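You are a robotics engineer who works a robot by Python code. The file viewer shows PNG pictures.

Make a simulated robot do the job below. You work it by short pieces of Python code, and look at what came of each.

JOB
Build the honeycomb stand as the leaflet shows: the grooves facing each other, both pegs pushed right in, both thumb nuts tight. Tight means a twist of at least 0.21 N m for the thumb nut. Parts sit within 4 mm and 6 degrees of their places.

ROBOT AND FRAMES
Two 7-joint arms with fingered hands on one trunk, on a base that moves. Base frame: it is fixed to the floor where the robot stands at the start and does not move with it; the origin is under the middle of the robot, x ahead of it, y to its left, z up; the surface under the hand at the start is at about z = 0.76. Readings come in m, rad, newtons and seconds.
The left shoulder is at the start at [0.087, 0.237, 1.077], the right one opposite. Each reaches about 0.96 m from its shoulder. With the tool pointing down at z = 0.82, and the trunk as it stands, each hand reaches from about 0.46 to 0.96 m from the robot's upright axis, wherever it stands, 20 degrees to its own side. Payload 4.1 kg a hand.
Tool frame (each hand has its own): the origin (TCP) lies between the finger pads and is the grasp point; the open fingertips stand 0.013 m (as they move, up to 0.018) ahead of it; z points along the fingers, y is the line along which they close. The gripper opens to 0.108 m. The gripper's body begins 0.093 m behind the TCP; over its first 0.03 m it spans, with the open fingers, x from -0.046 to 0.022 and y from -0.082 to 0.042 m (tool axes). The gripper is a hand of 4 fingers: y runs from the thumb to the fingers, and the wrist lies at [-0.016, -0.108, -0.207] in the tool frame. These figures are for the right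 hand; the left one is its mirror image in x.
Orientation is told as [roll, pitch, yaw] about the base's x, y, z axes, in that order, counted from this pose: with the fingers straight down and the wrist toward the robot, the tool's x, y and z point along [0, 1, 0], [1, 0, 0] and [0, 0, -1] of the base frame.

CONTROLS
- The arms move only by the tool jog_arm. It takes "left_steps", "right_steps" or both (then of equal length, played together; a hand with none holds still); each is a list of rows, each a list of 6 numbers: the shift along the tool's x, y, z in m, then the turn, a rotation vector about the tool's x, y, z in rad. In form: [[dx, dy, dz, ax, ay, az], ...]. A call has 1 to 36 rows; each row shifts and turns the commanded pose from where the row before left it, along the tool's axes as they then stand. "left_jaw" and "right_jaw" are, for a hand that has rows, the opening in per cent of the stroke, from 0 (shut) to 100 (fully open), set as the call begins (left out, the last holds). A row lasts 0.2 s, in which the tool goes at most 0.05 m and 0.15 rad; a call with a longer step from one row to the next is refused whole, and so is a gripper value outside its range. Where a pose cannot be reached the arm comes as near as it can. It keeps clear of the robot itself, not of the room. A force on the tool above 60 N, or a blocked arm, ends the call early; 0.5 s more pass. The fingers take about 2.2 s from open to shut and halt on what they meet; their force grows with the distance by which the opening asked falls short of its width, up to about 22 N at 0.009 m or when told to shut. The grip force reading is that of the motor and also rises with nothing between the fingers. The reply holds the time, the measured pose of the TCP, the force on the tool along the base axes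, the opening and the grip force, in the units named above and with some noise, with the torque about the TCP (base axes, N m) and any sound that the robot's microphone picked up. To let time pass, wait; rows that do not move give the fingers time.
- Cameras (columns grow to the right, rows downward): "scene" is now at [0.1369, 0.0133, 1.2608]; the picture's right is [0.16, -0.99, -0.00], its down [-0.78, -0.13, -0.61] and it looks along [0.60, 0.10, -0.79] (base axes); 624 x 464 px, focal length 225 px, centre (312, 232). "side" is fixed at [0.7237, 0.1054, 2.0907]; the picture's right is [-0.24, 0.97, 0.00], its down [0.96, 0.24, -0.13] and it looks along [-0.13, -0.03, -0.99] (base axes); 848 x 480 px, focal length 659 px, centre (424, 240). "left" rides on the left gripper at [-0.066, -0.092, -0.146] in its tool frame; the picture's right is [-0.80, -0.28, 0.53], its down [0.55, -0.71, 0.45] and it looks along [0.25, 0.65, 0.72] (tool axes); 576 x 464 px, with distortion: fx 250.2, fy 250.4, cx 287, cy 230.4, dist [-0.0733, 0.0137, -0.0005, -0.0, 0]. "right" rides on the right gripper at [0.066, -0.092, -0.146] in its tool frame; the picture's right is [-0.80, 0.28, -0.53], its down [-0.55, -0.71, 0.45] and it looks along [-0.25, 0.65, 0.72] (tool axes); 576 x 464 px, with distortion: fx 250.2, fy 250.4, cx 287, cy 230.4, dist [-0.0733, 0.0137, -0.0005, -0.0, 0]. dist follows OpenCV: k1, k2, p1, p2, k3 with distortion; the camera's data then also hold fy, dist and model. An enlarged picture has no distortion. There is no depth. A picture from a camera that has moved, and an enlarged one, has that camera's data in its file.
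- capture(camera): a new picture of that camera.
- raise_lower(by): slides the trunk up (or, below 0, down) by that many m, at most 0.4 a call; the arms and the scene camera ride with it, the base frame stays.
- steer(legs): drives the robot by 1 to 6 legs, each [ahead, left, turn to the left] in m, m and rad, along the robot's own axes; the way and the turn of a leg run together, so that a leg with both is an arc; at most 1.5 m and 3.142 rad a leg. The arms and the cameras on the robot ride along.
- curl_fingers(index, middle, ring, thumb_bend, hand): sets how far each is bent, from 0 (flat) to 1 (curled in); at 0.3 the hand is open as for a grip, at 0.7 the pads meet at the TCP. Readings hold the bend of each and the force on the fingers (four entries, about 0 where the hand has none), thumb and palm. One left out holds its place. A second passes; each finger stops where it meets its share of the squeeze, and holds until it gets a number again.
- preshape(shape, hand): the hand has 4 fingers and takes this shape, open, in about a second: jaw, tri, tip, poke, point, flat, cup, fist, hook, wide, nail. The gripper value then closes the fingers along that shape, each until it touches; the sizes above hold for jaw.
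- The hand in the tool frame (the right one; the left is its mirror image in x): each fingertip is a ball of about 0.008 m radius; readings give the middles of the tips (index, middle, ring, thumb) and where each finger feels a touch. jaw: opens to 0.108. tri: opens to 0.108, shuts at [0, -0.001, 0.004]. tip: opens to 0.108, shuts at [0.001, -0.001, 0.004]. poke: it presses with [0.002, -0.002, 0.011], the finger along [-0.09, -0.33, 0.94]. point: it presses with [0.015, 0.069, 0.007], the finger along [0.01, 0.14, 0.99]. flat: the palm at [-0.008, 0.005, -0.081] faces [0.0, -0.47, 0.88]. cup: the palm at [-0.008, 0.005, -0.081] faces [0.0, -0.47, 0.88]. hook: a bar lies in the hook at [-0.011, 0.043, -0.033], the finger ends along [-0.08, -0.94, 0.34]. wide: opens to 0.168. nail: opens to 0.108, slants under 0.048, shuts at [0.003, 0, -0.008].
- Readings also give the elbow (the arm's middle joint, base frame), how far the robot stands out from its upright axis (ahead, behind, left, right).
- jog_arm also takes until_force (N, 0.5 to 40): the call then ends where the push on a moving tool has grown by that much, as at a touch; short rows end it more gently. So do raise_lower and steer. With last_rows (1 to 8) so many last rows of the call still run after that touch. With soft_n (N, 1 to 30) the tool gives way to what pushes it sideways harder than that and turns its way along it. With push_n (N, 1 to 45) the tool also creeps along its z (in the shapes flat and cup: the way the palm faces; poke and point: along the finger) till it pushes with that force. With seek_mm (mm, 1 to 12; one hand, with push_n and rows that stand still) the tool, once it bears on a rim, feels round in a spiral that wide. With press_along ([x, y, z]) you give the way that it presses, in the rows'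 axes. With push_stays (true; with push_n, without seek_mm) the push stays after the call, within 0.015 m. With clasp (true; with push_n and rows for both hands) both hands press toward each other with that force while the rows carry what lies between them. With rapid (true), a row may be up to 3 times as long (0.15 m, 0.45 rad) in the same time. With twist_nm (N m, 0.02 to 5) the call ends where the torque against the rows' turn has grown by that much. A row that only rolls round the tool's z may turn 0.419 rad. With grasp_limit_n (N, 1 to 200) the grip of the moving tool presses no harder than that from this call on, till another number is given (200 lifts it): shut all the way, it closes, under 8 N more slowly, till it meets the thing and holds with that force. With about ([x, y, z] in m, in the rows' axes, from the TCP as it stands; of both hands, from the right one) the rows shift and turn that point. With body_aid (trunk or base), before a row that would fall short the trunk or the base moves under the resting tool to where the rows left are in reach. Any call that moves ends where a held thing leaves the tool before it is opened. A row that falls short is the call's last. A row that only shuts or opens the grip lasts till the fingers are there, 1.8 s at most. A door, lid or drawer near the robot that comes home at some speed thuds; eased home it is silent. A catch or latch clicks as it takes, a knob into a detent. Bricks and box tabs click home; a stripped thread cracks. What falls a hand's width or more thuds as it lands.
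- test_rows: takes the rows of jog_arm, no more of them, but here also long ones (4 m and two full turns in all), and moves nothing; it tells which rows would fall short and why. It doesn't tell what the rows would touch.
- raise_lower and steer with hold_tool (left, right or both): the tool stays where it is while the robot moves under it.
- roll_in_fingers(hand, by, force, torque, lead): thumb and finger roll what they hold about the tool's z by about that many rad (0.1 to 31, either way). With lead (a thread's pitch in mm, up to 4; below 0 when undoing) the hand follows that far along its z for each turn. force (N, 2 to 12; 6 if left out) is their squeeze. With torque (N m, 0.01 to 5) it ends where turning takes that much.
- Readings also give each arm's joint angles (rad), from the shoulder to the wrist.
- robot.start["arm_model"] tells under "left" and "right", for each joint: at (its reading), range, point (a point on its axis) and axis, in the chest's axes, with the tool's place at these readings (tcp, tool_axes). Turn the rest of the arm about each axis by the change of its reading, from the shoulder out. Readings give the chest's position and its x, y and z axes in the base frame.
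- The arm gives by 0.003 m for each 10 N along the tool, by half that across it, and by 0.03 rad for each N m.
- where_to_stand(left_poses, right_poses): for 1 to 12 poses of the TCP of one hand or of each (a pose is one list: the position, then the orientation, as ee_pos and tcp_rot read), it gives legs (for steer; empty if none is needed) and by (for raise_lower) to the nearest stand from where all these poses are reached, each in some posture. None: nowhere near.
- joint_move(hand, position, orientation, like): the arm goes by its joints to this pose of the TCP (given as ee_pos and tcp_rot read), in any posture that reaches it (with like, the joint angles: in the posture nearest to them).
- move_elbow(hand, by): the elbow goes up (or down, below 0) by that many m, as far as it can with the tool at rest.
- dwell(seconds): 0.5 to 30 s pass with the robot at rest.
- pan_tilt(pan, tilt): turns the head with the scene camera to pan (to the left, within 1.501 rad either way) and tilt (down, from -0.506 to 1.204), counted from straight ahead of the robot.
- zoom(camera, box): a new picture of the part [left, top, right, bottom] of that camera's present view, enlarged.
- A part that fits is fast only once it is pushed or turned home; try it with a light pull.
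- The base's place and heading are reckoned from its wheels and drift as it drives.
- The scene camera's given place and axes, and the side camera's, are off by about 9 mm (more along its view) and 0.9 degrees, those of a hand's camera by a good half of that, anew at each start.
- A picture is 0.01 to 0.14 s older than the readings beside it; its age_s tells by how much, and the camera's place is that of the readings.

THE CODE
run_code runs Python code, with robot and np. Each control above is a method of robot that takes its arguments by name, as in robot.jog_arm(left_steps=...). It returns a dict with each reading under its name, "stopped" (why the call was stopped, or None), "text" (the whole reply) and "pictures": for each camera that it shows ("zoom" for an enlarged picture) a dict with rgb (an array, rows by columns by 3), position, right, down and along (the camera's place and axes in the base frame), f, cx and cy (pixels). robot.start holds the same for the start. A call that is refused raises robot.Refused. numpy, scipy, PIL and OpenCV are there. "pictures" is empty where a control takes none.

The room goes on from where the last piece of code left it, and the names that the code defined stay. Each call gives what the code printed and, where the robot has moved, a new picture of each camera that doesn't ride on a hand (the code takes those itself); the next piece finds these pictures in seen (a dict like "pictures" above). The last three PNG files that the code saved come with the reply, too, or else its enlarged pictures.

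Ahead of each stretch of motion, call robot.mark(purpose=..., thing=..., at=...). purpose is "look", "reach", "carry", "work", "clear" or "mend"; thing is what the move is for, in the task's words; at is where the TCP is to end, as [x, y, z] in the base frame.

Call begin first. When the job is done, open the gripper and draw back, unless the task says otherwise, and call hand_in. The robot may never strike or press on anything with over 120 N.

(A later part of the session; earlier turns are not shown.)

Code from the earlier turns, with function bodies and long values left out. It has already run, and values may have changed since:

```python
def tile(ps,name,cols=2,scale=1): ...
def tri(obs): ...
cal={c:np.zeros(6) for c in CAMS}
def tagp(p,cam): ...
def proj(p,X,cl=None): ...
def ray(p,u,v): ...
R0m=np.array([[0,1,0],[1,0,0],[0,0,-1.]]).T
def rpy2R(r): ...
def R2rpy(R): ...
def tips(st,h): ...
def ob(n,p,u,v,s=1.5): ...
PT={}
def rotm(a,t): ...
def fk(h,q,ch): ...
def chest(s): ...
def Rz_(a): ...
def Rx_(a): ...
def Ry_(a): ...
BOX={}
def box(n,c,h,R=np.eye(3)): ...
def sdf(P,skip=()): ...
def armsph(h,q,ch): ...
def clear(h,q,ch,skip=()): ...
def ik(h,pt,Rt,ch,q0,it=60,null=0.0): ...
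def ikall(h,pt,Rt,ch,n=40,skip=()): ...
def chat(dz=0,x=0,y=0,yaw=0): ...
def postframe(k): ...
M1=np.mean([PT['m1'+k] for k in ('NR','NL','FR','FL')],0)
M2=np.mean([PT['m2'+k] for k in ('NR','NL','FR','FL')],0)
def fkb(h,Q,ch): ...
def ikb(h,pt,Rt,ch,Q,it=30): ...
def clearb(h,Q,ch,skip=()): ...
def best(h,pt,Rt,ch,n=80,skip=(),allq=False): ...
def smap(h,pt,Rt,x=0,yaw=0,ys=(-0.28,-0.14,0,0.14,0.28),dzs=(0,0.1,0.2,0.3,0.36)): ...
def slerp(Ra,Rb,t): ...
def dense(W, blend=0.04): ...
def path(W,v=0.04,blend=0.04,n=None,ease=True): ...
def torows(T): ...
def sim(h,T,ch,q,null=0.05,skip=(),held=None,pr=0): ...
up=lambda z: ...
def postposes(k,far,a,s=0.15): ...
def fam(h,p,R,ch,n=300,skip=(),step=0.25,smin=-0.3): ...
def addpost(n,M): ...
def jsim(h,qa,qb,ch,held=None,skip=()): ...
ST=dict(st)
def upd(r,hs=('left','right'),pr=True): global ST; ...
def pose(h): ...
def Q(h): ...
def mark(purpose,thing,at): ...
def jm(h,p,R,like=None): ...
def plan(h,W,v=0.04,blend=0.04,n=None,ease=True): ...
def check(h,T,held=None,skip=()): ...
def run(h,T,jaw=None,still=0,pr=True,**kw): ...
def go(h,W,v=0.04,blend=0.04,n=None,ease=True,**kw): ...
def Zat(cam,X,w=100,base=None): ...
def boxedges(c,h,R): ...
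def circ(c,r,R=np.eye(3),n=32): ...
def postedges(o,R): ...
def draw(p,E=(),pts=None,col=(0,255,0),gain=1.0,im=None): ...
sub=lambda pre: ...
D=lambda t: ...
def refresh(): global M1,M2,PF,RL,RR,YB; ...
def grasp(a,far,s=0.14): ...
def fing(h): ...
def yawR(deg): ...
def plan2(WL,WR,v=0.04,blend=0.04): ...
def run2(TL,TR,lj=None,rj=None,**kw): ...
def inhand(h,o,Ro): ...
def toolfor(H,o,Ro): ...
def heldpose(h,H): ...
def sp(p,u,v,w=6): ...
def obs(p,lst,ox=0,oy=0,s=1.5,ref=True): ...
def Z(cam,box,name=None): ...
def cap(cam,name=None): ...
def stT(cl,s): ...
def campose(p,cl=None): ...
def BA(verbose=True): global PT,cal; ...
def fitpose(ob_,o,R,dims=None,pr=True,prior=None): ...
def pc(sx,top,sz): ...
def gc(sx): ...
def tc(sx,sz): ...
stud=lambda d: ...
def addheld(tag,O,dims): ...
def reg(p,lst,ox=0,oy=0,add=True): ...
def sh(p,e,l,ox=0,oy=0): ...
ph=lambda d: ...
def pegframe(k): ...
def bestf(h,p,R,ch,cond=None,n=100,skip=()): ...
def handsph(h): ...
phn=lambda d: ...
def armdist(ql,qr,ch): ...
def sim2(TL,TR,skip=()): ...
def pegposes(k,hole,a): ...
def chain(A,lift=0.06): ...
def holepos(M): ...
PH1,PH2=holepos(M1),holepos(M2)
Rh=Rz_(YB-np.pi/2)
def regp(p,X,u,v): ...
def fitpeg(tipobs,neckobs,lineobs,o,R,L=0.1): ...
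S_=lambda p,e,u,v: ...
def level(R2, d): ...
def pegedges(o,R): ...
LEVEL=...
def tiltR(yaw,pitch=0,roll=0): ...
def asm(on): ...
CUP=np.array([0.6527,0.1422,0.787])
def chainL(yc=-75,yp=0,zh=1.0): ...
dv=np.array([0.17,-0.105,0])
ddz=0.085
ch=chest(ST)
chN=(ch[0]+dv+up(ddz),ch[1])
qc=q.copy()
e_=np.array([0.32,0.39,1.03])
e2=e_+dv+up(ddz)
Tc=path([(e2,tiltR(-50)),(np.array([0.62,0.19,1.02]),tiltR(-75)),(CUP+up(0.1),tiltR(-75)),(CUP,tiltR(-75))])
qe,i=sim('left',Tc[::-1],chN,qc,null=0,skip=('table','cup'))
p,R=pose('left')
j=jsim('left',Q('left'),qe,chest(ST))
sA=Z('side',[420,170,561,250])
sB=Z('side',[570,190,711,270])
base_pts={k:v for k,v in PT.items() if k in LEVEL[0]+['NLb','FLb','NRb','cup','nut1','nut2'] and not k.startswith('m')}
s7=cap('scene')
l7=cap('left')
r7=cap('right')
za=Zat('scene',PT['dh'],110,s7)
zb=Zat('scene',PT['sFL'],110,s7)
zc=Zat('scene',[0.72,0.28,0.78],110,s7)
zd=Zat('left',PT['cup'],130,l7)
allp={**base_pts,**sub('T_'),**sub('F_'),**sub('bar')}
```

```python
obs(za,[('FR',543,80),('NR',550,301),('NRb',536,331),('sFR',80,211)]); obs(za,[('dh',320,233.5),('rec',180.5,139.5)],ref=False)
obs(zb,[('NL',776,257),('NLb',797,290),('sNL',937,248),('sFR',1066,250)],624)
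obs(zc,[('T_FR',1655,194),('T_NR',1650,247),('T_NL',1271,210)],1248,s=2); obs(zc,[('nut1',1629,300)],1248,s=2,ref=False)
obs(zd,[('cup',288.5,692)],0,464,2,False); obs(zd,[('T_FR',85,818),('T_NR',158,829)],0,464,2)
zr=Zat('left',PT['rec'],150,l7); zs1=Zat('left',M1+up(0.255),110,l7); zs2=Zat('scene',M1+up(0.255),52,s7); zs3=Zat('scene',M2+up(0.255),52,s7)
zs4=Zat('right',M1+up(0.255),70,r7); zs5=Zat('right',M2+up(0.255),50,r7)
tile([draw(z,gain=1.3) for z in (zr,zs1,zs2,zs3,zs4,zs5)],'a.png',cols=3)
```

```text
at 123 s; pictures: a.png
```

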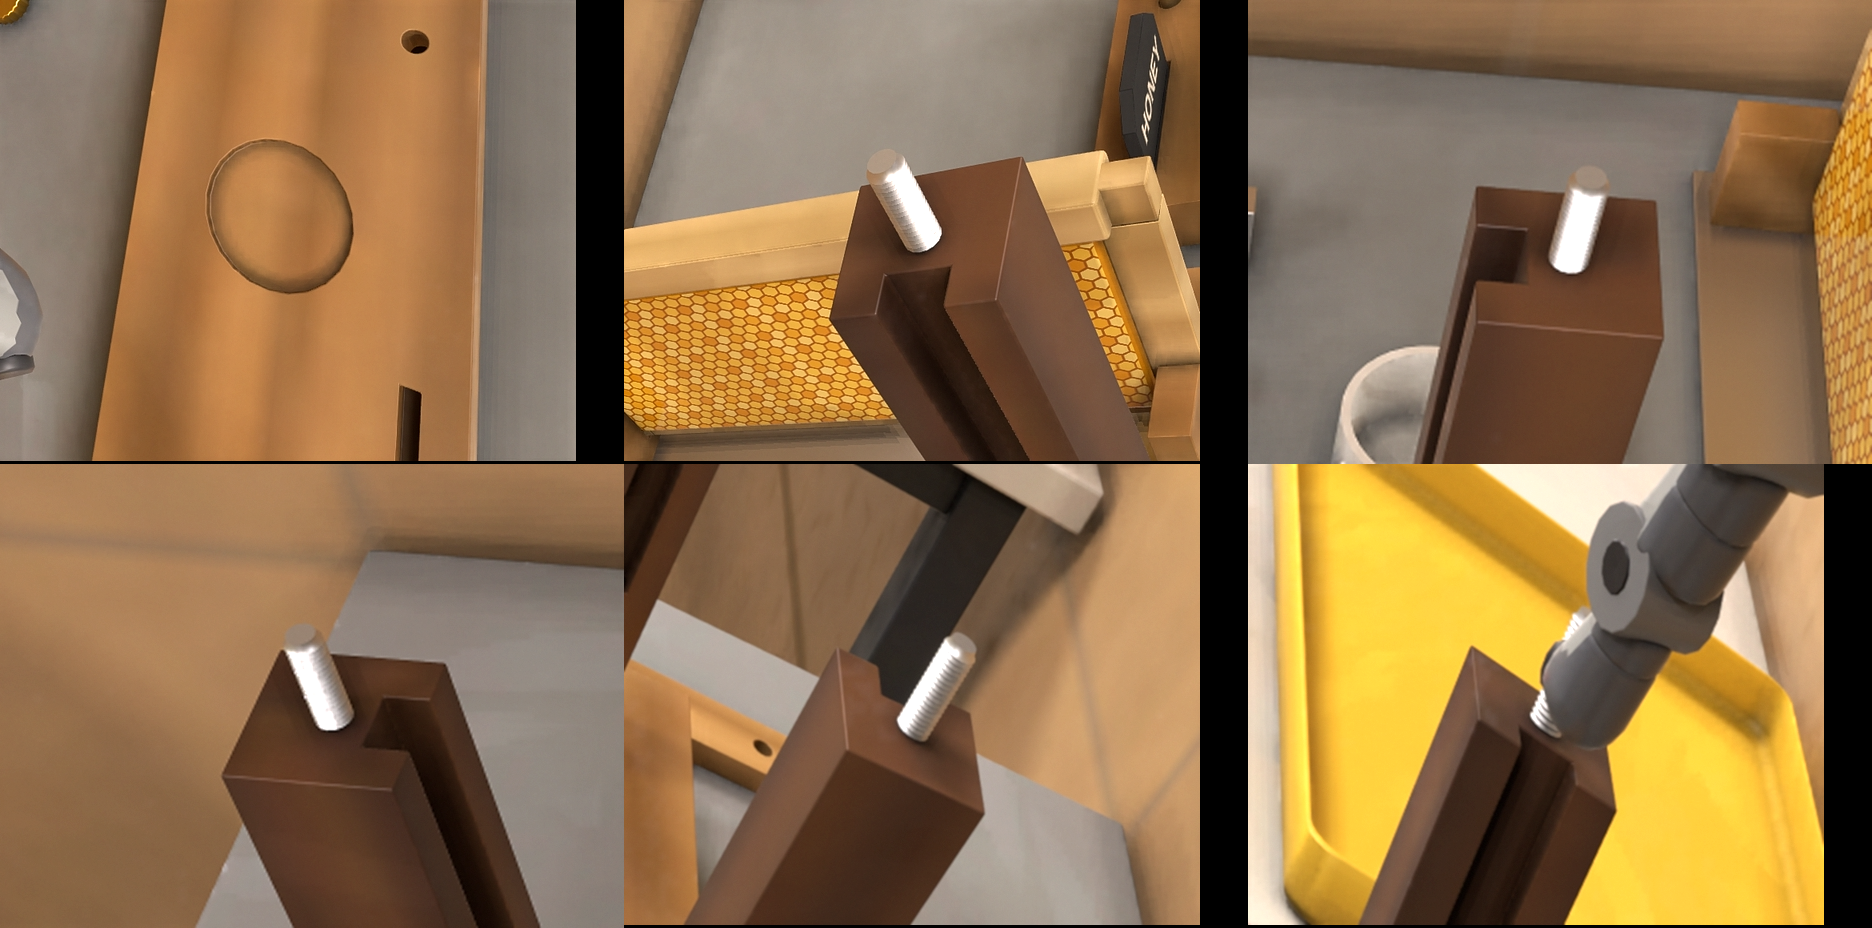

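```python
obs(zr,[('rec',280,216.5),('dh',415,42)],ref=False); obs(zr,[('sFR',400,385),('sNR',421,393)])
obs(zs1,[('R_FO',861,187),('R_NO',1022,157),('R_NI',997,300),('R_FI',831,319),('R_gF',884,275),('R_gN',950,266),('R_S',885,163)],624,s=2,ref=False)
obs(zs2,[('R_FI',1477,187),('R_FO',1657,201),('R_NO',1662,337),('R_NI',1476,321),('R_S',1590,178),('R_gF',1527,229),('R_gN',1528,284)],1248,s=2.5,ref=False)
obs(zs3,[('L_NO',222,775),('L_NI',392,789),('L_FI',444,664),('L_S',303,634),('L_gF',386,698),('L_gN',363,745)],0,464,2.5,False)
obs(zs4,[('R_NI',838,649),('R_NO',847,749),('R_FO',984,813),('R_FI',971,714),('R_S',960,642)],624,464,3,False)
obs(zs5,[('L_NO',1473,647),('L_NI',1477,720),('L_FI',1616,811)],1248,464,4,False)
obs(sA,[('R_NO',290,58),('R_NI',421,83),('R_FI',396,212),('R_FO',265,185),('R_S',351,116),('R_gN',377,114),('R_gF',367,167)],s=1.2,ref=False)
obs(sB,[('L_NI',1424,171),('L_NO',1556,197),('L_FO',1537,327),('L_FI',1403,301),('L_S',1516,235),('L_gN',1455,216),('L_gF',1447,268)],848,s=1.2,ref=False)
LEVEL+=[[a+'_'+b for a in 'RL' for b in('NI','NO','FO','FI','gN','gF')]]
BA(); refresh()
for n in PT:
    if n.startswith(('R_','L_')) or n in('cup','nut1','rec'): print(n,PT[n],end='; ')
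MC=(M1+M2)/2; addpost('postR',M1); addpost('postL',M2)
CUP=PT['cup']-up(0.011)
T=plan('left',[(np.array([0.62,0.19,1.02]),tiltR(-75)),(CUP+up(0.1),tiltR(-75)),(CUP+up(0.06),tiltR(-75))],v=0.035); print(); check('left',T,skip=('table','cup'))
```

```text
cost 181.8 440 {'side': [0.002, -0.0078, -0.004, 0.0011, 0.0062, 0.0107], 'scene': [-0.0026, -0.0009, 0.0031, -0.0074, -0.0058, 0.0073], 'left': [0.0004, -0.0012, 0.0025, -0.0006, 0.0068, 0.0046], 'right': [-0.0034, -0.002, -0.0075, -0.0034, 0.0055, -0.0002], 'st0': [-0.0019, 0.0027, -0.0021], 'st1': [-0.0021, 0.001, -0.0005], 'st2': [-0.0002, -0.0015, -0.0011]}
big [('T_NR', 'scene', [-6.0, 6.7]), ('r1_0', 'side', [-9.4, 14.1])]
[0.4877 0.1441 0.8126] [0.4763 0.4638 0.8127] 0.03573230927884962 0.3199146345026317
cup [0.6525 0.1397 0.7978]; nut1 [0.6704 0.2272 0.7775]; rec [0.4819 0.3041 0.8124]; R_FO [0.5059 0.1263 1.0627]; R_NO [0.4707 0.1252 1.0627]; R_NI [0.4693 0.1606 1.0627]; R_FI [0.5048 0.1617 1.0627]; R_gF [0.4948 0.1516 1.0627]; R_gN [0.4803 0.1511 1.0627]; R_S [0.4874 0.1435 1.0864]; L_NO [0.4583 0.4804 1.0627]; L_NI [0.4595 0.445  1.0627]; L_FI [0.4949 0.4461 1.0627]; L_S [0.4765 0.4632 1.0868]; L_gF [0.4837 0.4556 1.0627]; L_gN [0.4696 0.4551 1.0627]; L_FO [0.4936 0.4816 1.0627]; 
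sim {'n': 14, 'bad': [], 'clear': (0.049, 'postR', 16, 12), 'margin': 0.04, 'held': (9,)} [ 1.74  0.17 -2.4   1.05 -2.7  -0.39 -1.53]
test: every row is in reach
at 123 s; pictures: scene, side
```

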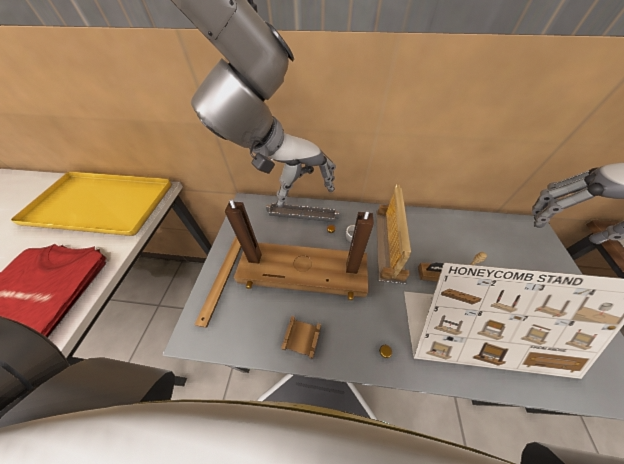

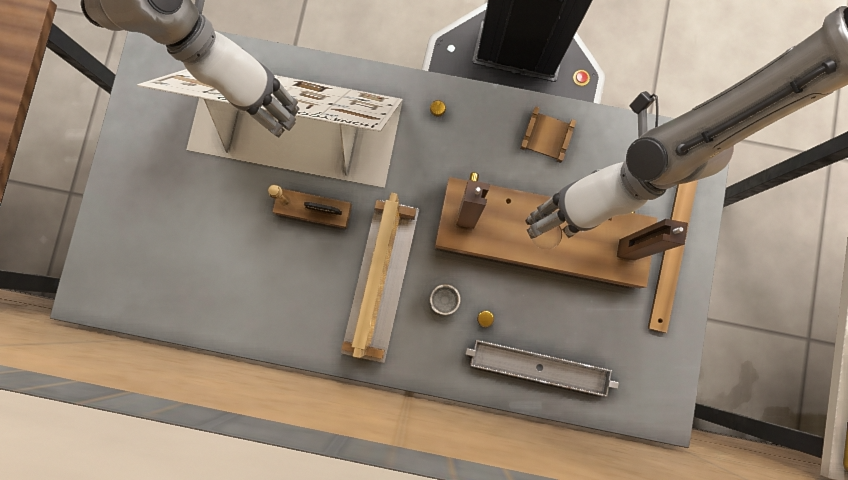

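```python
T=plan('left',[(np.array([0.62,0.19,1.02]),tiltR(-75)),(CUP+up(0.1),tiltR(-75)),(CUP,tiltR(-75))],v=0.033); check('left',T,skip=('table','cup'))
mark('reach','cup',CUP)
run('left',T,jaw=78); fing('left')
E=circ(PT['cup'],0.029)+circ(PT['cup']-up(0.036),0.029)
z1=Zat('left',CUP,230); tile([draw(z1,E,D(tips(ST,'left'))),draw(Zat('side',CUP,140),E)],'a.png')
print(clear('left',Q('left'),chest(ST),('table','cup')))
```

```text
sim {'n': 16, 'bad': [], 'clear': (0.049, 'postR', 16, 12), 'margin': 0.04, 'held': (9,)} [ 1.6   0.11 -2.4   0.9  -2.74 -0.4  -1.54]
test: every row is in reach
t 127.4 stopped: None
  left [0.6505, 0.1398, 0.7879] [0.0, 0.0, -1.308] F [-0.2, 0.0, 0.1] T [-0.03, -0.02, -0.02] w 0.0841 0.0 q [ 1.62  0.13 -2.39  0.95 -2.72 -0.37 -1.57] elb [0.4537, 0.3447, 1.2622]
  | left joints allow a turn about the tool's z of: [0.524, -2.443]
[[-0.0095, 0.0501, 0.0045], [0.0107, 0.0497, 0.0038], [0.0269, -0.0079, -0.06], [0.0065, -0.0501, 0.0024]] [0.1, 0.0, 0.0, 0.0, 0.0, 0.0] [-2.98, -1.5, -0.1]
(np.float64(0.04559950644140509), 'postR', 16)
at 127 s; pictures: scene, side, a.png
```

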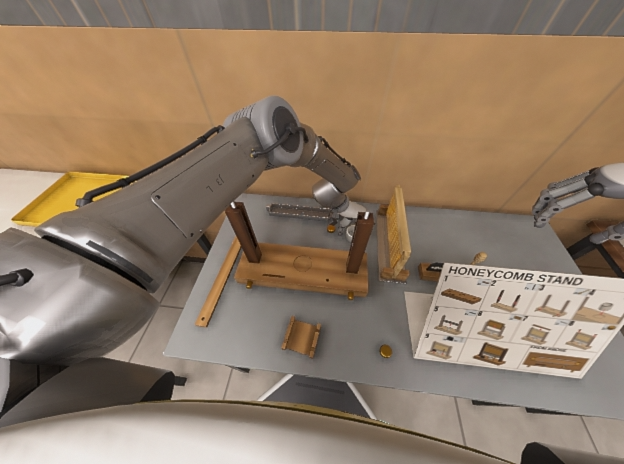

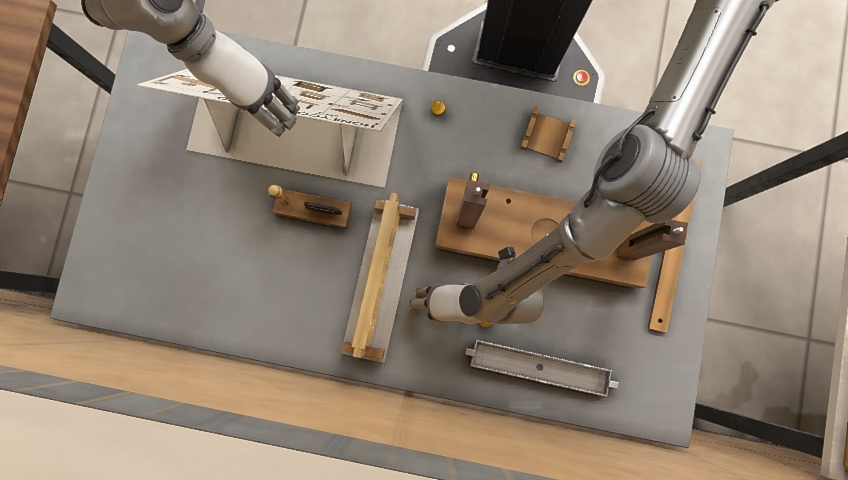

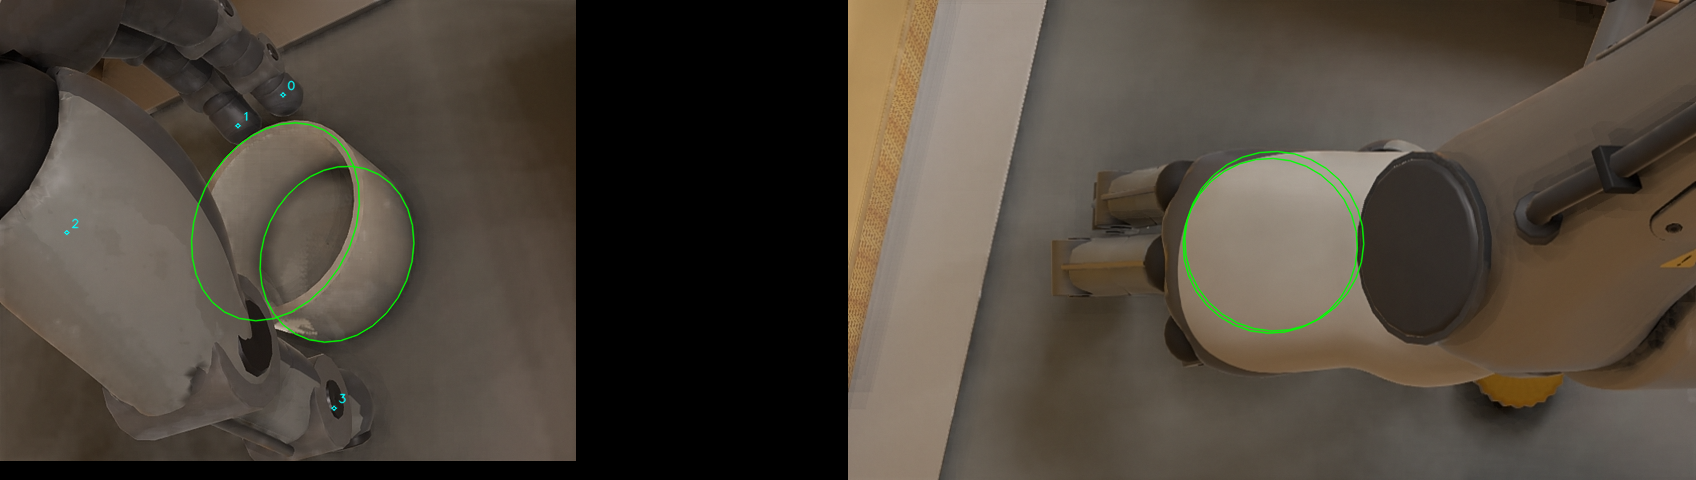

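```python
run('left',None,jaw=0,still=1,grasp_limit_n=12); fing('left')
if ST['left_finger forces'][4]<8: run('left',None,still=2); fing('left')
p,R=pose('left'); HC=inhand('left',PT['cup']-up(0.036),np.eye(3)); print(HC[0])
z1=Zat('left',CUP,230); E=circ(PT['cup'],0.029)+circ(PT['cup']-up(0.036),0.029)
REC=PT['rec']; Rp=tiltR(0); pt=REC+up(0.008)-Rp@HC[0]
H=lambda p,z=1.0:np.array([p[0],p[1],z])
T=plan('left',[(H(p,0.98),R),(np.array([0.58,0.285,1.0]),tiltR(-38)),(H(pt,0.99),Rp),(pt,Rp)],v=0.035); check('left',T,skip=('table','cup'))
tile([draw(z1,E,gain=1.3)],'a.png',cols=1)
```

```text
t 129.1 stopped: None
  left [0.6506, 0.1397, 0.7877] [0.0, 0.0, -1.308] F [-0.2, -0.5, -0.3] T [-0.01, -0.01, 0.01] w 0.0536 11.1 q [ 1.62  0.12 -2.39  0.95 -2.72 -0.38 -1.56] elb [0.4537, 0.3447, 1.2622]
  | left joints allow a turn about the tool's z of: [0.524, -2.443]
[[-0.0091, 0.0346, 0.0047], [0.0103, 0.0338, 0.0037], [0.0269, -0.0079, -0.06], [0.0029, -0.0368, 0.003]] [1.1, 1.7, 0.0, 0.1, 2.9, 0.0] [0.16, 0.0, 0.13]
t 130.0 stopped: None
  left [0.6506, 0.1396, 0.7875] [0.0, 0.0, -1.308] F [-0.2, 0.2, -0.2] T [-0.01, 0.02, 0.04] w 0.051 11.7 q [ 1.61  0.12 -2.39  0.95 -2.72 -0.38 -1.56] elb [0.4537, 0.3447, 1.2622]
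  | left joints allow a turn about the tool's z of: [0.524, -2.443]
[[-0.0097, 0.0329, 0.0044], [0.0103, 0.0338, 0.0037], [0.0266, -0.0057, -0.0691], [0.0032, -0.0344, 0.0034]] [5.6, 5.7, 0.1, 0.0, 11.6, 0.0] [-0.06, -0.11, 0.0]
[0.0019 0.0004 0.0257]
sim {'n': 25, 'bad': [], 'clear': (0.047, 'postR', 16, 0), 'margin': 0.13, 'held': (9,)} [ 1.61  0.58 -2.11  2.06 -2.59  1.14 -0.84]
test: every row is in reach
at 130 s; pictures: scene, side, a.png
```

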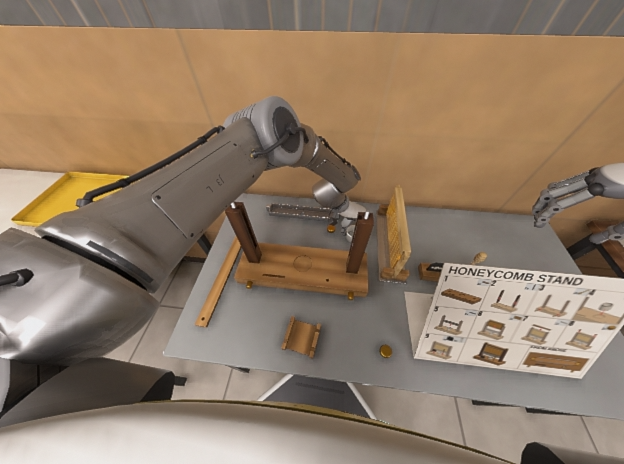

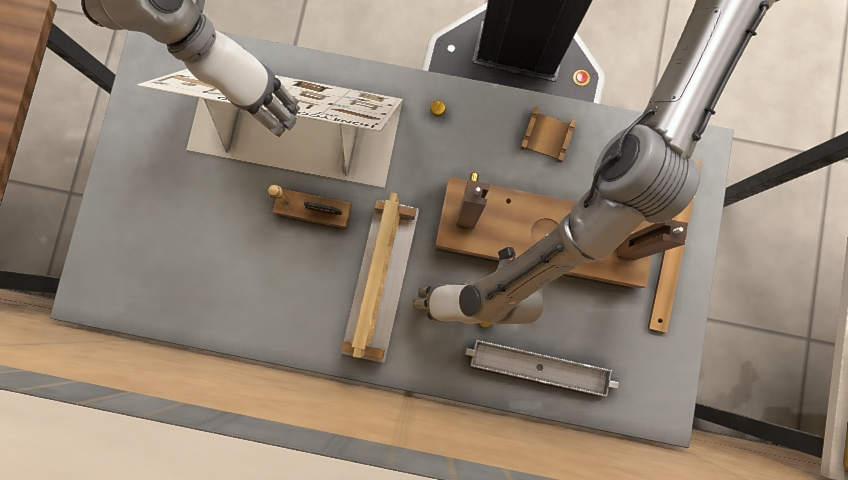

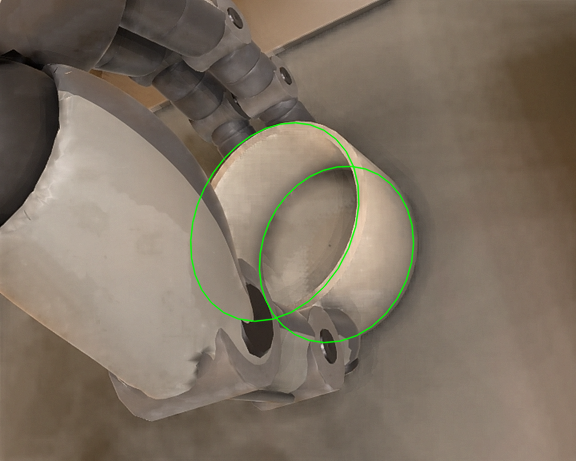

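```python
mark('carry','cup',pt-up(0.012))
run('left',T); fing('left')
o_,R_=heldpose('left',HC); E=circ(o_,0.029,R_)+circ(o_+up(0.036),0.029,R_); E2=circ(REC,0.031)
z1=Zat('left',REC+up(0.01),200); z2=Zat('side',REC,100); z3=Zat('right',REC+up(0.01),50); z4=Zat('scene',REC,60)
tile([draw(z,E2,col=(255,0,0),im=draw(z,E,gain=1.2)) for z in (z1,z2,z3,z4)],'a.png')
```

```text
t 135.3 stopped: None
  left [0.4813, 0.3032, 0.8449] [-0.002, 0.002, -0.002] F [-0.2, -0.6, -1.3] T [-0.04, -0.03, 0.03] w 0.0507 12.0 q [ 1.62  0.57 -2.12  2.07 -2.59  1.14 -0.83] elb [0.459, 0.5015, 1.3247]
  | left joints allow a turn about the tool's z of: [2.443, -5.061]
[[-0.0091, 0.0336, 0.0056], [0.0095, 0.0342, 0.0038], [0.0274, -0.0042, -0.0709], [0.0032, -0.0344, 0.0034]] [5.7, 6.1, 0.0, 0.0, 11.6, 0.1] [-0.06, -0.11, 0.0]
at 135 s; pictures: scene, side, a.png
```

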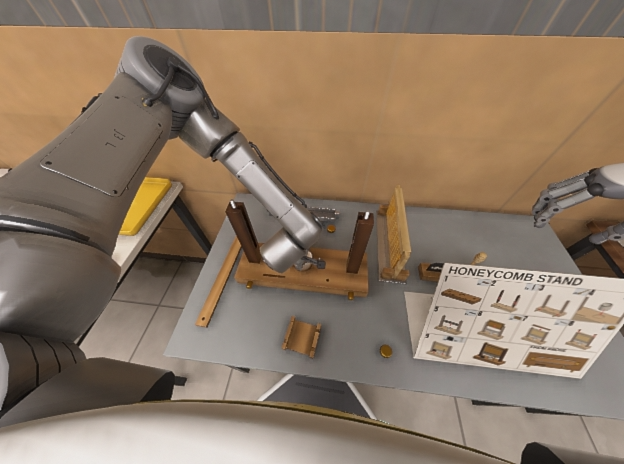

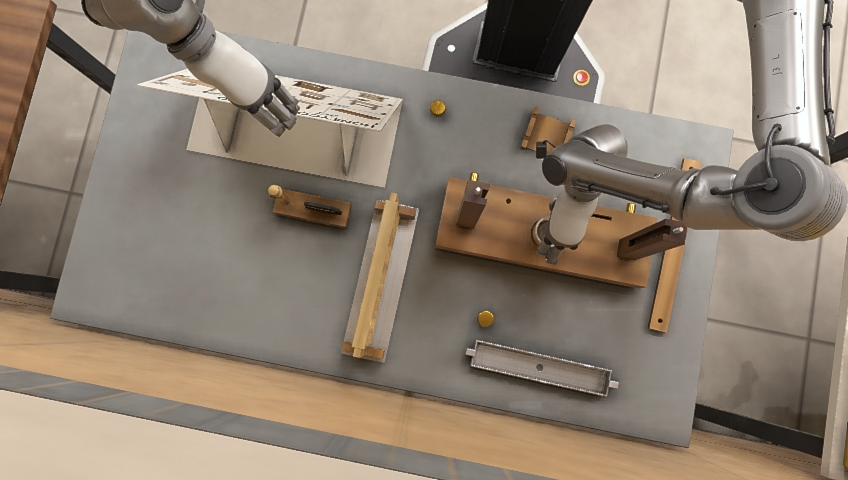

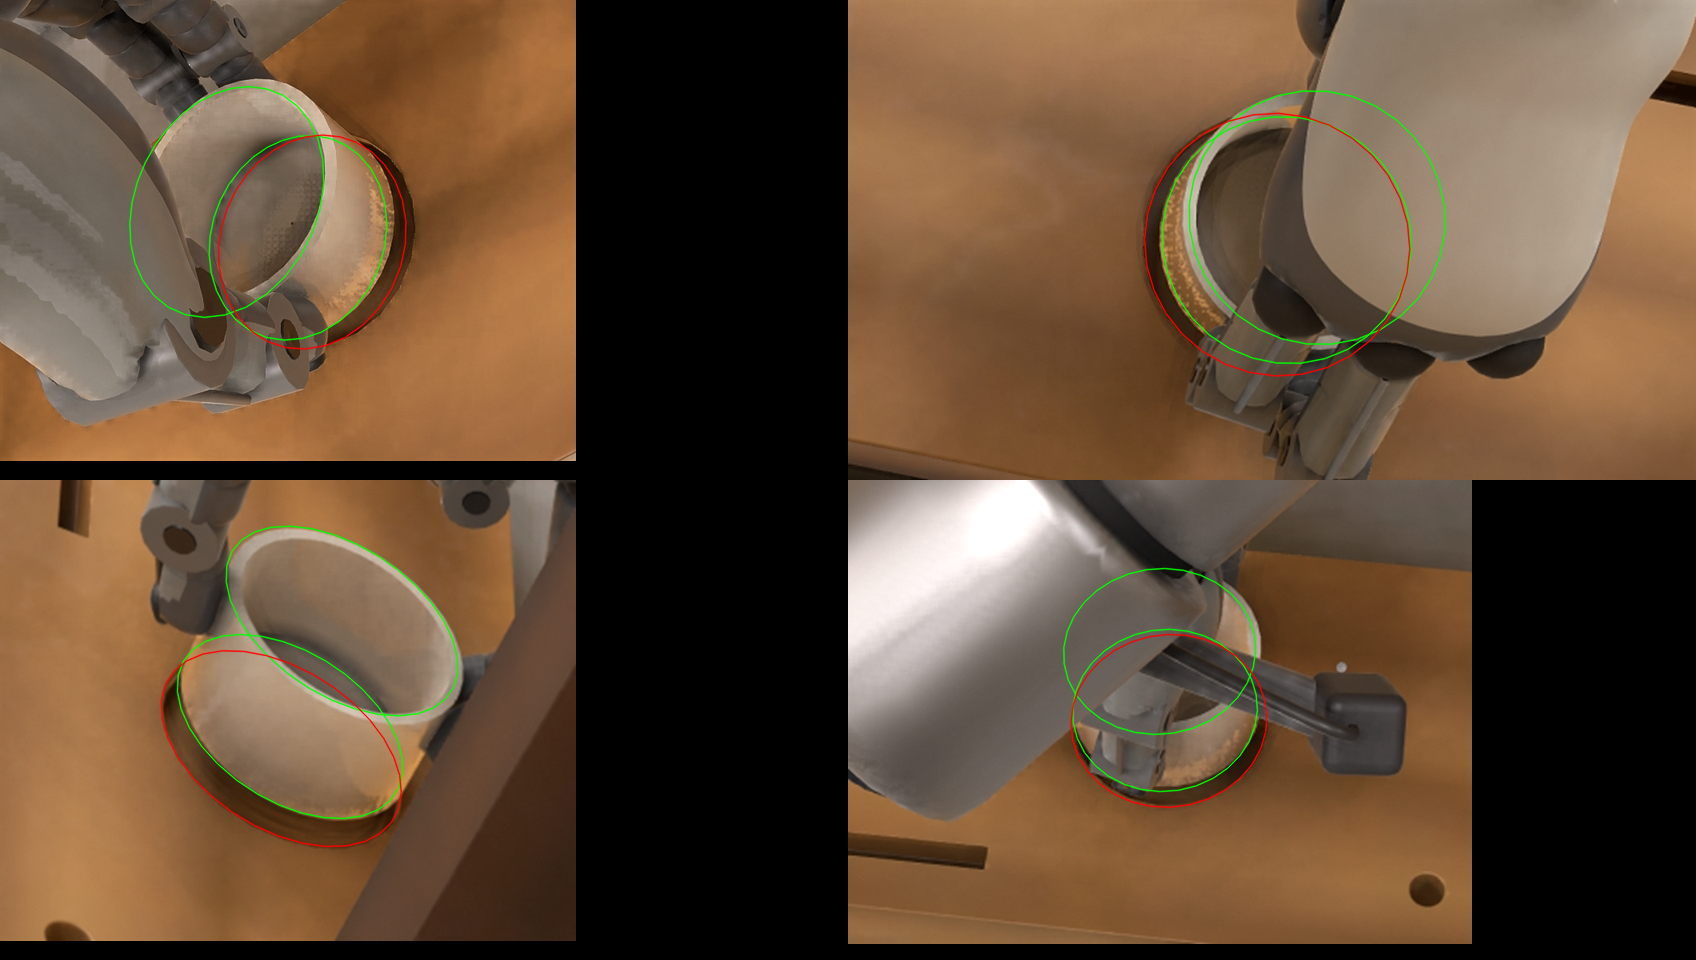

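```python
p,R=pose('left'); print(o_-REC); c=(REC-o_)*[1,1,0]
go('left',[(p+c-up(0.003),R),(p+c-up(0.016),R)],v=0.003,blend=0,ease=False,until_force=3)
o_,R_=heldpose('left',HC); print(o_-REC)
tile([draw(z,gain=1.2) for z in (Zat('left',REC+up(0.01),200),Zat('right',REC+up(0.01),50))],'a.png')
```

```text
[-0.0003  0.0009  0.0068]
t 137.1 stopped: stopped in row 6 (left hand): the force on the tool changed by as much as was asked; the commanded pose now lies on the row's line, as far along as the tool got
  left [0.4833, 0.3013, 0.834] [-0.002, 0.0, -0.002] F [0.4, -0.3, 0.7] T [0.0, -0.03, -0.02] w 0.0504 12.5 q [ 1.6   0.56 -2.13  2.05 -2.61  1.14 -0.82] elb [0.4602, 0.5023, 1.3128]
  | left joints allow a turn about the tool's z of: [2.443, -5.061] | stopped in row 6 (left hand): the force on the tool changed by as much as was asked; the commanded pose now lies on the row's line, as far along as the tool got
[ 0.0018 -0.001  -0.0041]
at 137 s; pictures: scene, side, a.png
```

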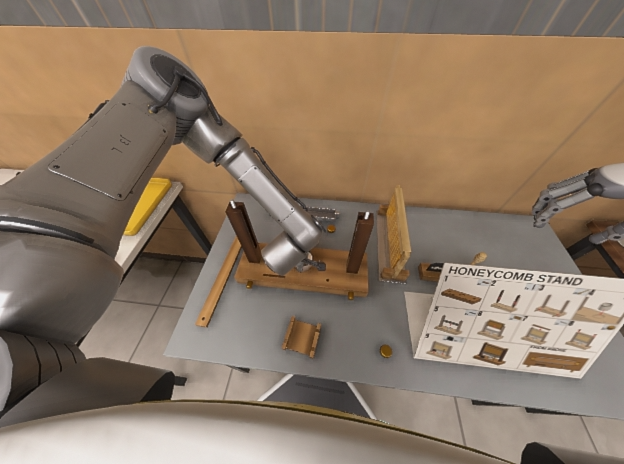

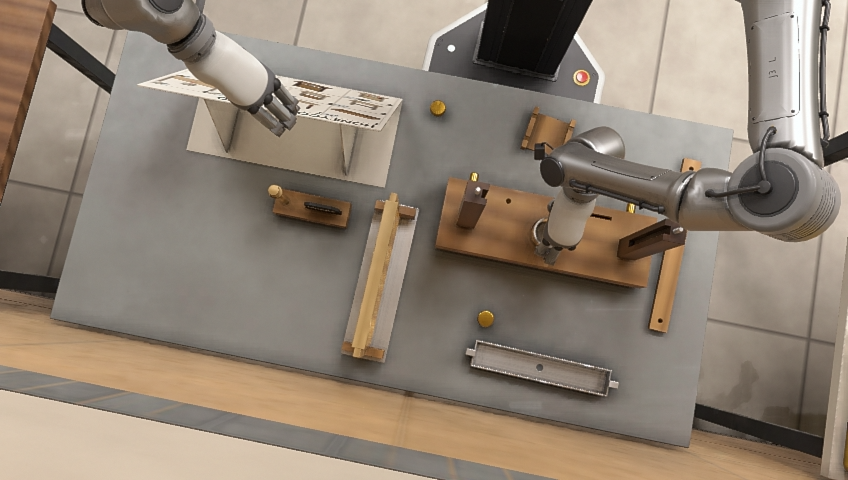

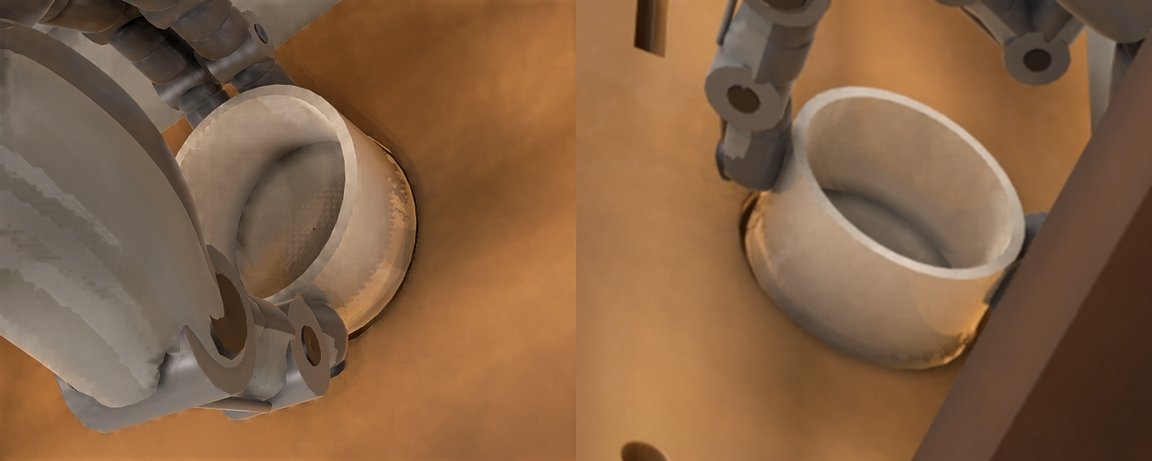

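```python
def troughframe():
    c=np.mean([PT['T_'+k] for k in('NR','NL','FR','FL')],0); y=PT['T_NL']+PT['T_FL']-PT['T_NR']-PT['T_FR']; return c,Rz_(np.arctan2(-y[0],y[1]))
TO,TRm=troughframe(); print(TO,R2rpy(TRm@R0m))
Rg=TRm@R0m; pg=TO+TRm@[0.001,-0.003,0]; pg[2]=0.7765
mark('clear','cup',H(pose('left')[0],0.98))
run('left',None,jaw=72,still=1)
p,R=pose('left')
T=plan('left',[(H(p,0.97),R),(np.array([0.62,0.33,0.985]),Rg),(H(pg,0.95),Rg),(H(pg,0.87),Rg)],v=0.035); check('left',T,skip=('table','cup'))
mark('reach','trough',pg)
run('left',T)
upd(robot.preshape(shape='jaw',hand='left'),('left',),False)
def troughedges(o,R): return boxedges(o+R@[0,0,-0.0105],np.array([0.0257,0.1356,0.0105]),R)+sum([boxedges(o+R@[0,s*0.1417,-0.001],np.array([0.0057,0.009,0.0093]),R) for s in(-1,1)],[])
E=troughedges(TO,TRm); l7=cap('left')
tile([draw(l7,E),draw(Zat('left',PT['T_NR'],160,l7),E),draw(Zat('right',REC+up(0.01),50),circ(REC+up(0.032),0.029)),draw(Zat('scene',REC+up(0.01),50),circ(REC+up(0.032),0.029))],'a.png')
```

```text
[0.7389 0.3537 0.783 ] [0.    0.    0.014]
t 138.7 stopped: None
  left [0.4832, 0.3011, 0.8338] [-0.002, 0.002, -0.002] F [-0.7, -0.5, -0.3] T [0.02, 0.0, -0.01] w 0.0807 0.1 q [ 1.6   0.56 -2.13  2.05 -2.61  1.14 -0.83] elb [0.4602, 0.5023, 1.3128]
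  | left joints allow a turn about the tool's z of: [2.443, -5.061]
sim {'n': 17, 'bad': [], 'clear': (0.045, 'wall', 21, 14), 'margin': 0.26, 'held': (9,)} [ 1.65  0.56 -2.27  1.16 -1.84  0.42 -1.73]
test: every row is in reach
t 142.3 stopped: None
  left [0.7409, 0.3513, 0.8696] [0.003, -0.001, 0.015] F [0.0, -0.3, 0.5] T [-0.01, 0.01, -0.01] w 0.0808 0.1 q [ 1.62  0.6  -2.17  1.19 -1.93  0.48 -1.73] elb [0.4568, 0.5097, 1.3229]
  | left joints allow a turn about the tool's z of: [0.175, -1.571]
at 143 s; pictures: scene, side, a.png
```

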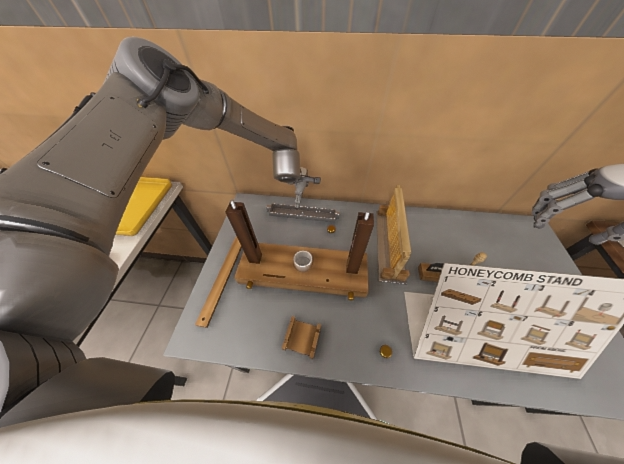

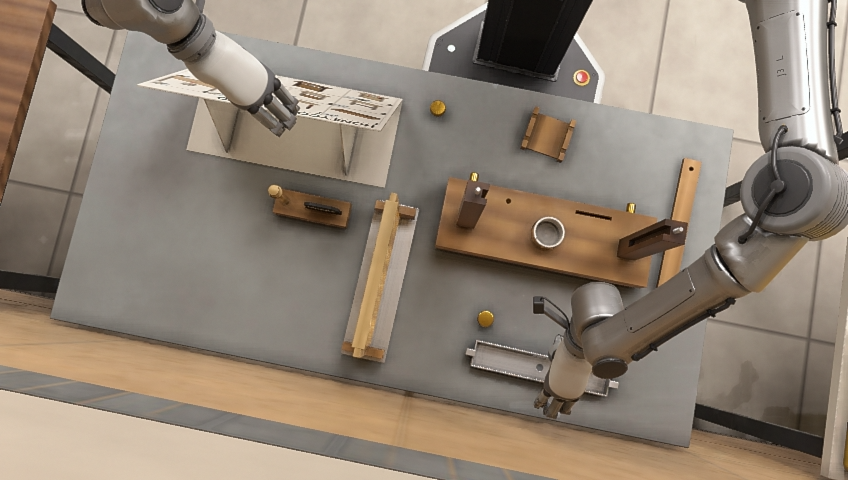

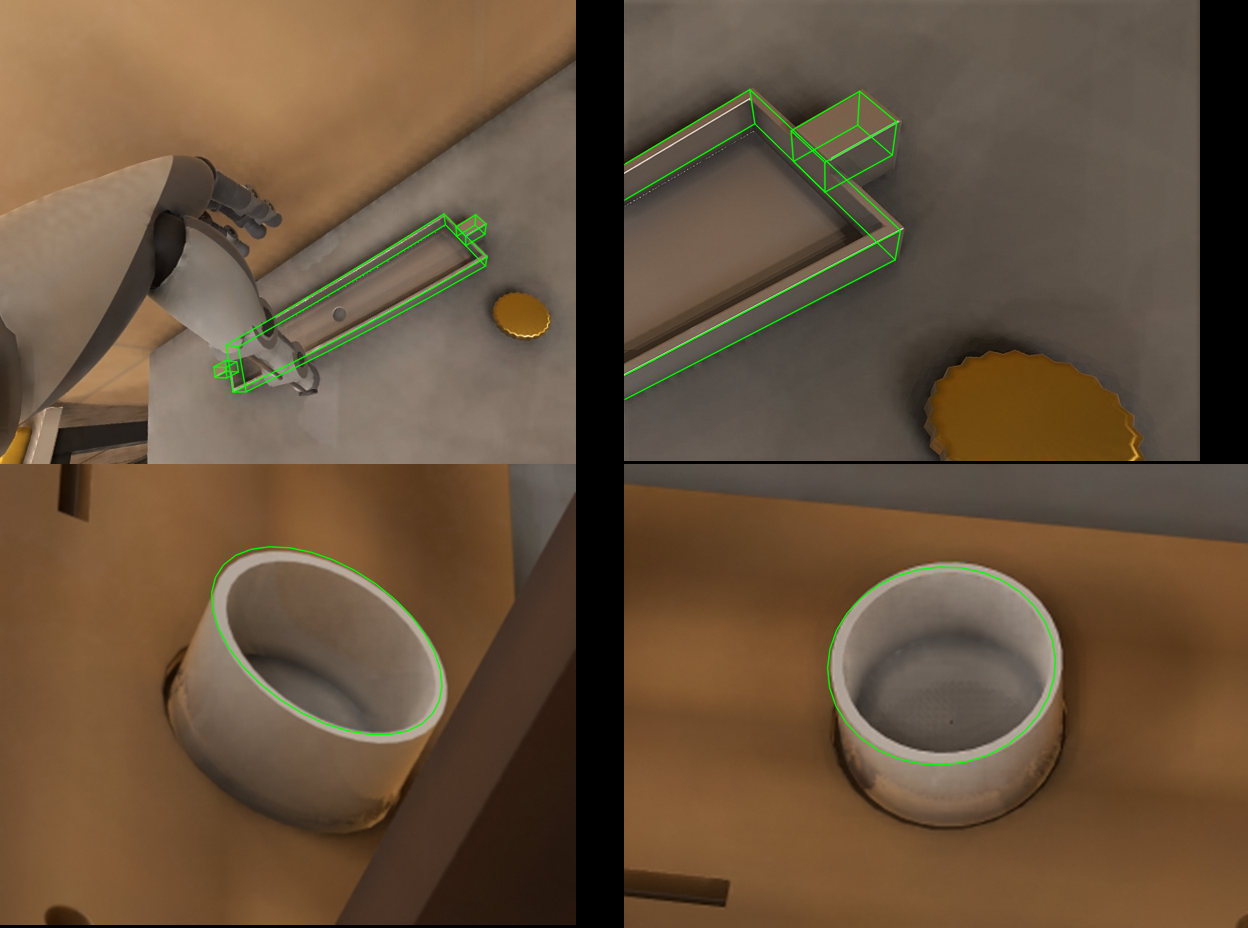

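```python
BOX.pop('cup',None)
T=plan('left',[(pg,Rg)],v=0.025); check('left',T,skip=('table',))
run('left',T,jaw=70)
run('left',None,jaw=0,still=1,grasp_limit_n=200); fing('left')
if ST['left_finger forces'][4]<15: run('left',None,still=2); fing('left')
l7=cap('left'); tile([draw(l7,E),draw(Zat('left',PT['T_NR'],160,l7),E)],'a.png')
```

```text
sim {'n': 7, 'bad': [], 'clear': (0.044, 'wall', 21, 0), 'margin': 0.39, 'held': (9,)} [ 1.43  0.47 -2.18  0.96 -1.96  0.4  -1.74]
test: every row is in reach
t 145.2 stopped: None
  left [0.7403, 0.3511, 0.7775] [-0.005, 0.002, 0.013] F [0.0, 0.3, 0.4] T [0.03, 0.0, 0.01] w 0.077 0.0 q [ 1.44  0.48 -2.16  0.99 -2.01  0.42 -1.7 ] elb [0.4562, 0.4928, 1.2458]
  | left joints allow a turn about the tool's z of: [0.175, -1.222]
t 146.9 stopped: None
  left [0.7401, 0.3512, 0.7775] [-0.003, 0.0, 0.011] F [-0.3, -0.7, 0.4] T [0.0, 0.05, 0.0] w 0.0466 21.9 q [ 1.44  0.48 -2.16  0.99 -2.01  0.42 -1.7 ] elb [0.4562, 0.4928, 1.2458]
  | left joints allow a turn about the tool's z of: [0.175, -1.222]
[[-0.0079, 0.0287, 0.0037], [0.0103, 0.0303, 0.0038], [0.0267, 0.0295, -0.0001], [0.0028, -0.0346, 0.003]] [7.7, 3.8, 2.5, 0.1, 14.7, 0.0] [0.29, 0.08, 0.31]
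t 148.5 stopped: None
  left [0.7403, 0.3511, 0.7776] [-0.004, 0.0, 0.014] F [1.3, 0.4, 0.9] T [0.0, -0.01, -0.03] w 0.0422 22.1 q [ 1.44  0.48 -2.16  1.   -2.01  0.42 -1.69] elb [0.4562, 0.4928, 1.2458]
  | left joints allow a turn about the tool's z of: [0.175, -1.396]
[[-0.0079, 0.0287, 0.0037], [0.0101, 0.0288, 0.0048], [0.0267, 0.0295, -0.0001], [0.0026, -0.0329, 0.0034]] [11.5, 6.8, 3.5, 0.0, 21.3, 0.0] [-0.1, 0.16, -0.05]
at 149 s; pictures: scene, side, a.png
```

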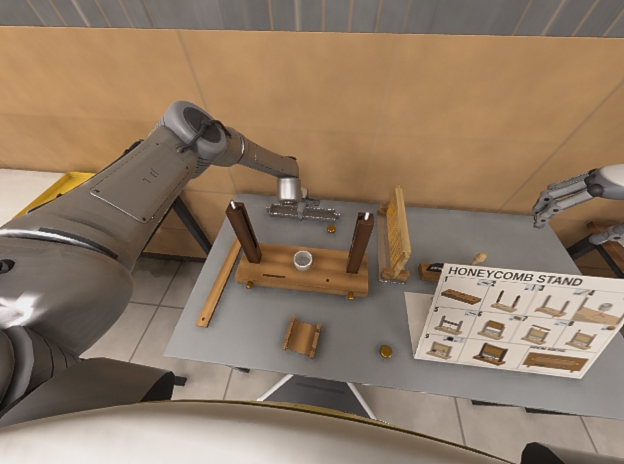

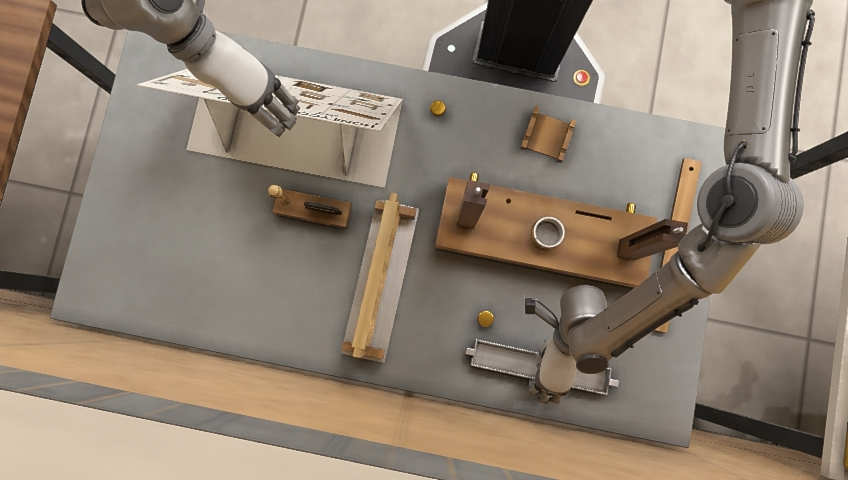

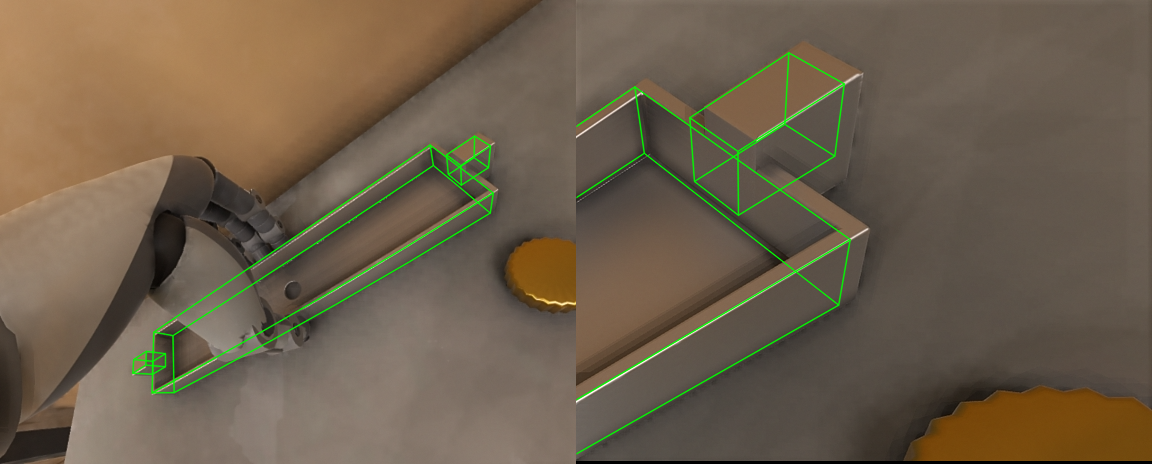

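```python
HT=inhand('left',TO+[0,-0.003,0],TRm)
GC=np.mean([PT[a+'_g'+b] for a in 'RL' for b in 'NF'],0); gy=PT['L_gN']+PT['L_gF']-PT['R_gN']-PT['R_gF']; RG=Rz_(np.arctan2(-gy[0],gy[1])); print(GC,R2rpy(RG@R0m),np.linalg.norm(gy)/2)
pt,Rt=toolfor(HT,GC+up(0.021+0.04),RG); p,R=pose('left')
held=np.array([[x,y,z] for x in(-.026,.026) for y in np.linspace(-.151,.151,9) for z in(-.021,.009)])@HT[1].T+HT[0]
T=plan('left',[(H(p,0.98),R),(np.array([0.65,0.32,1.135]),Rt),(pt+up(0.02),Rt),(pt,Rt)],v=0.033,blend=0.035); check('left',T,held=held,skip=('table',))
mark('carry','trough',toolfor(HT,MC+up(0.083),RG)[0])
run('left',T); fing('left')
o_,R_=heldpose('left',HT); E=troughedges(o_,R_)
s7=cap('scene'); l7=cap('left'); r7=cap('right')
eR=o_+R_@[0,-0.14,-0.02]; eL=o_+R_@[0,0.14,-0.02]
q1=Zat('side',eR,100); q2=Zat('side',eL,100); q3=Zat('scene',eR,70,s7); q4=Zat('scene',eL,70,s7); q5=Zat('left',eR,170,l7); q6=Zat('right',eR,110,r7)
tile([draw(z,gain=1.2) for z in (q1,q2)],'a.png'); tile([draw(z,gain=1.2) for z in (q3,q4,q5,q6)],'b.png')
```

```text
[0.4821 0.3033 1.0627] [0.     0.     0.0358] 0.30420488561500586
sim {'n': 20, 'bad': [], 'clear': (0.045, 'wall', 21, 6), 'margin': 0.29, 'held': (0.028, 'postRs', 19)} [ 2.27  0.9  -2.1   2.23 -1.91  0.93 -1.23]
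test: every row is in reach
t 152.8 stopped: None
  left [0.4831, 0.3021, 1.118] [-0.008, -0.001, 0.034] F [0.0, -0.3, -1.7] T [-0.02, 0.03, -0.03] w 0.0417 22.3 q [ 2.28  0.9  -2.1   2.24 -1.91  0.94 -1.21] elb [0.3384, 0.5521, 1.5608]
  | left joints allow a turn about the tool's z of: [0.698, -5.061]
[[-0.0092, 0.0289, 0.0047], [0.0101, 0.0288, 0.0048], [0.0267, 0.0295, -0.0001], [0.0026, -0.0329, 0.0034]] [11.6, 6.8, 3.6, 0.1, 21.9, 0.0] [-0.1, 0.16, -0.05]
at 153 s; pictures: scene, side, a.png, b.png
```

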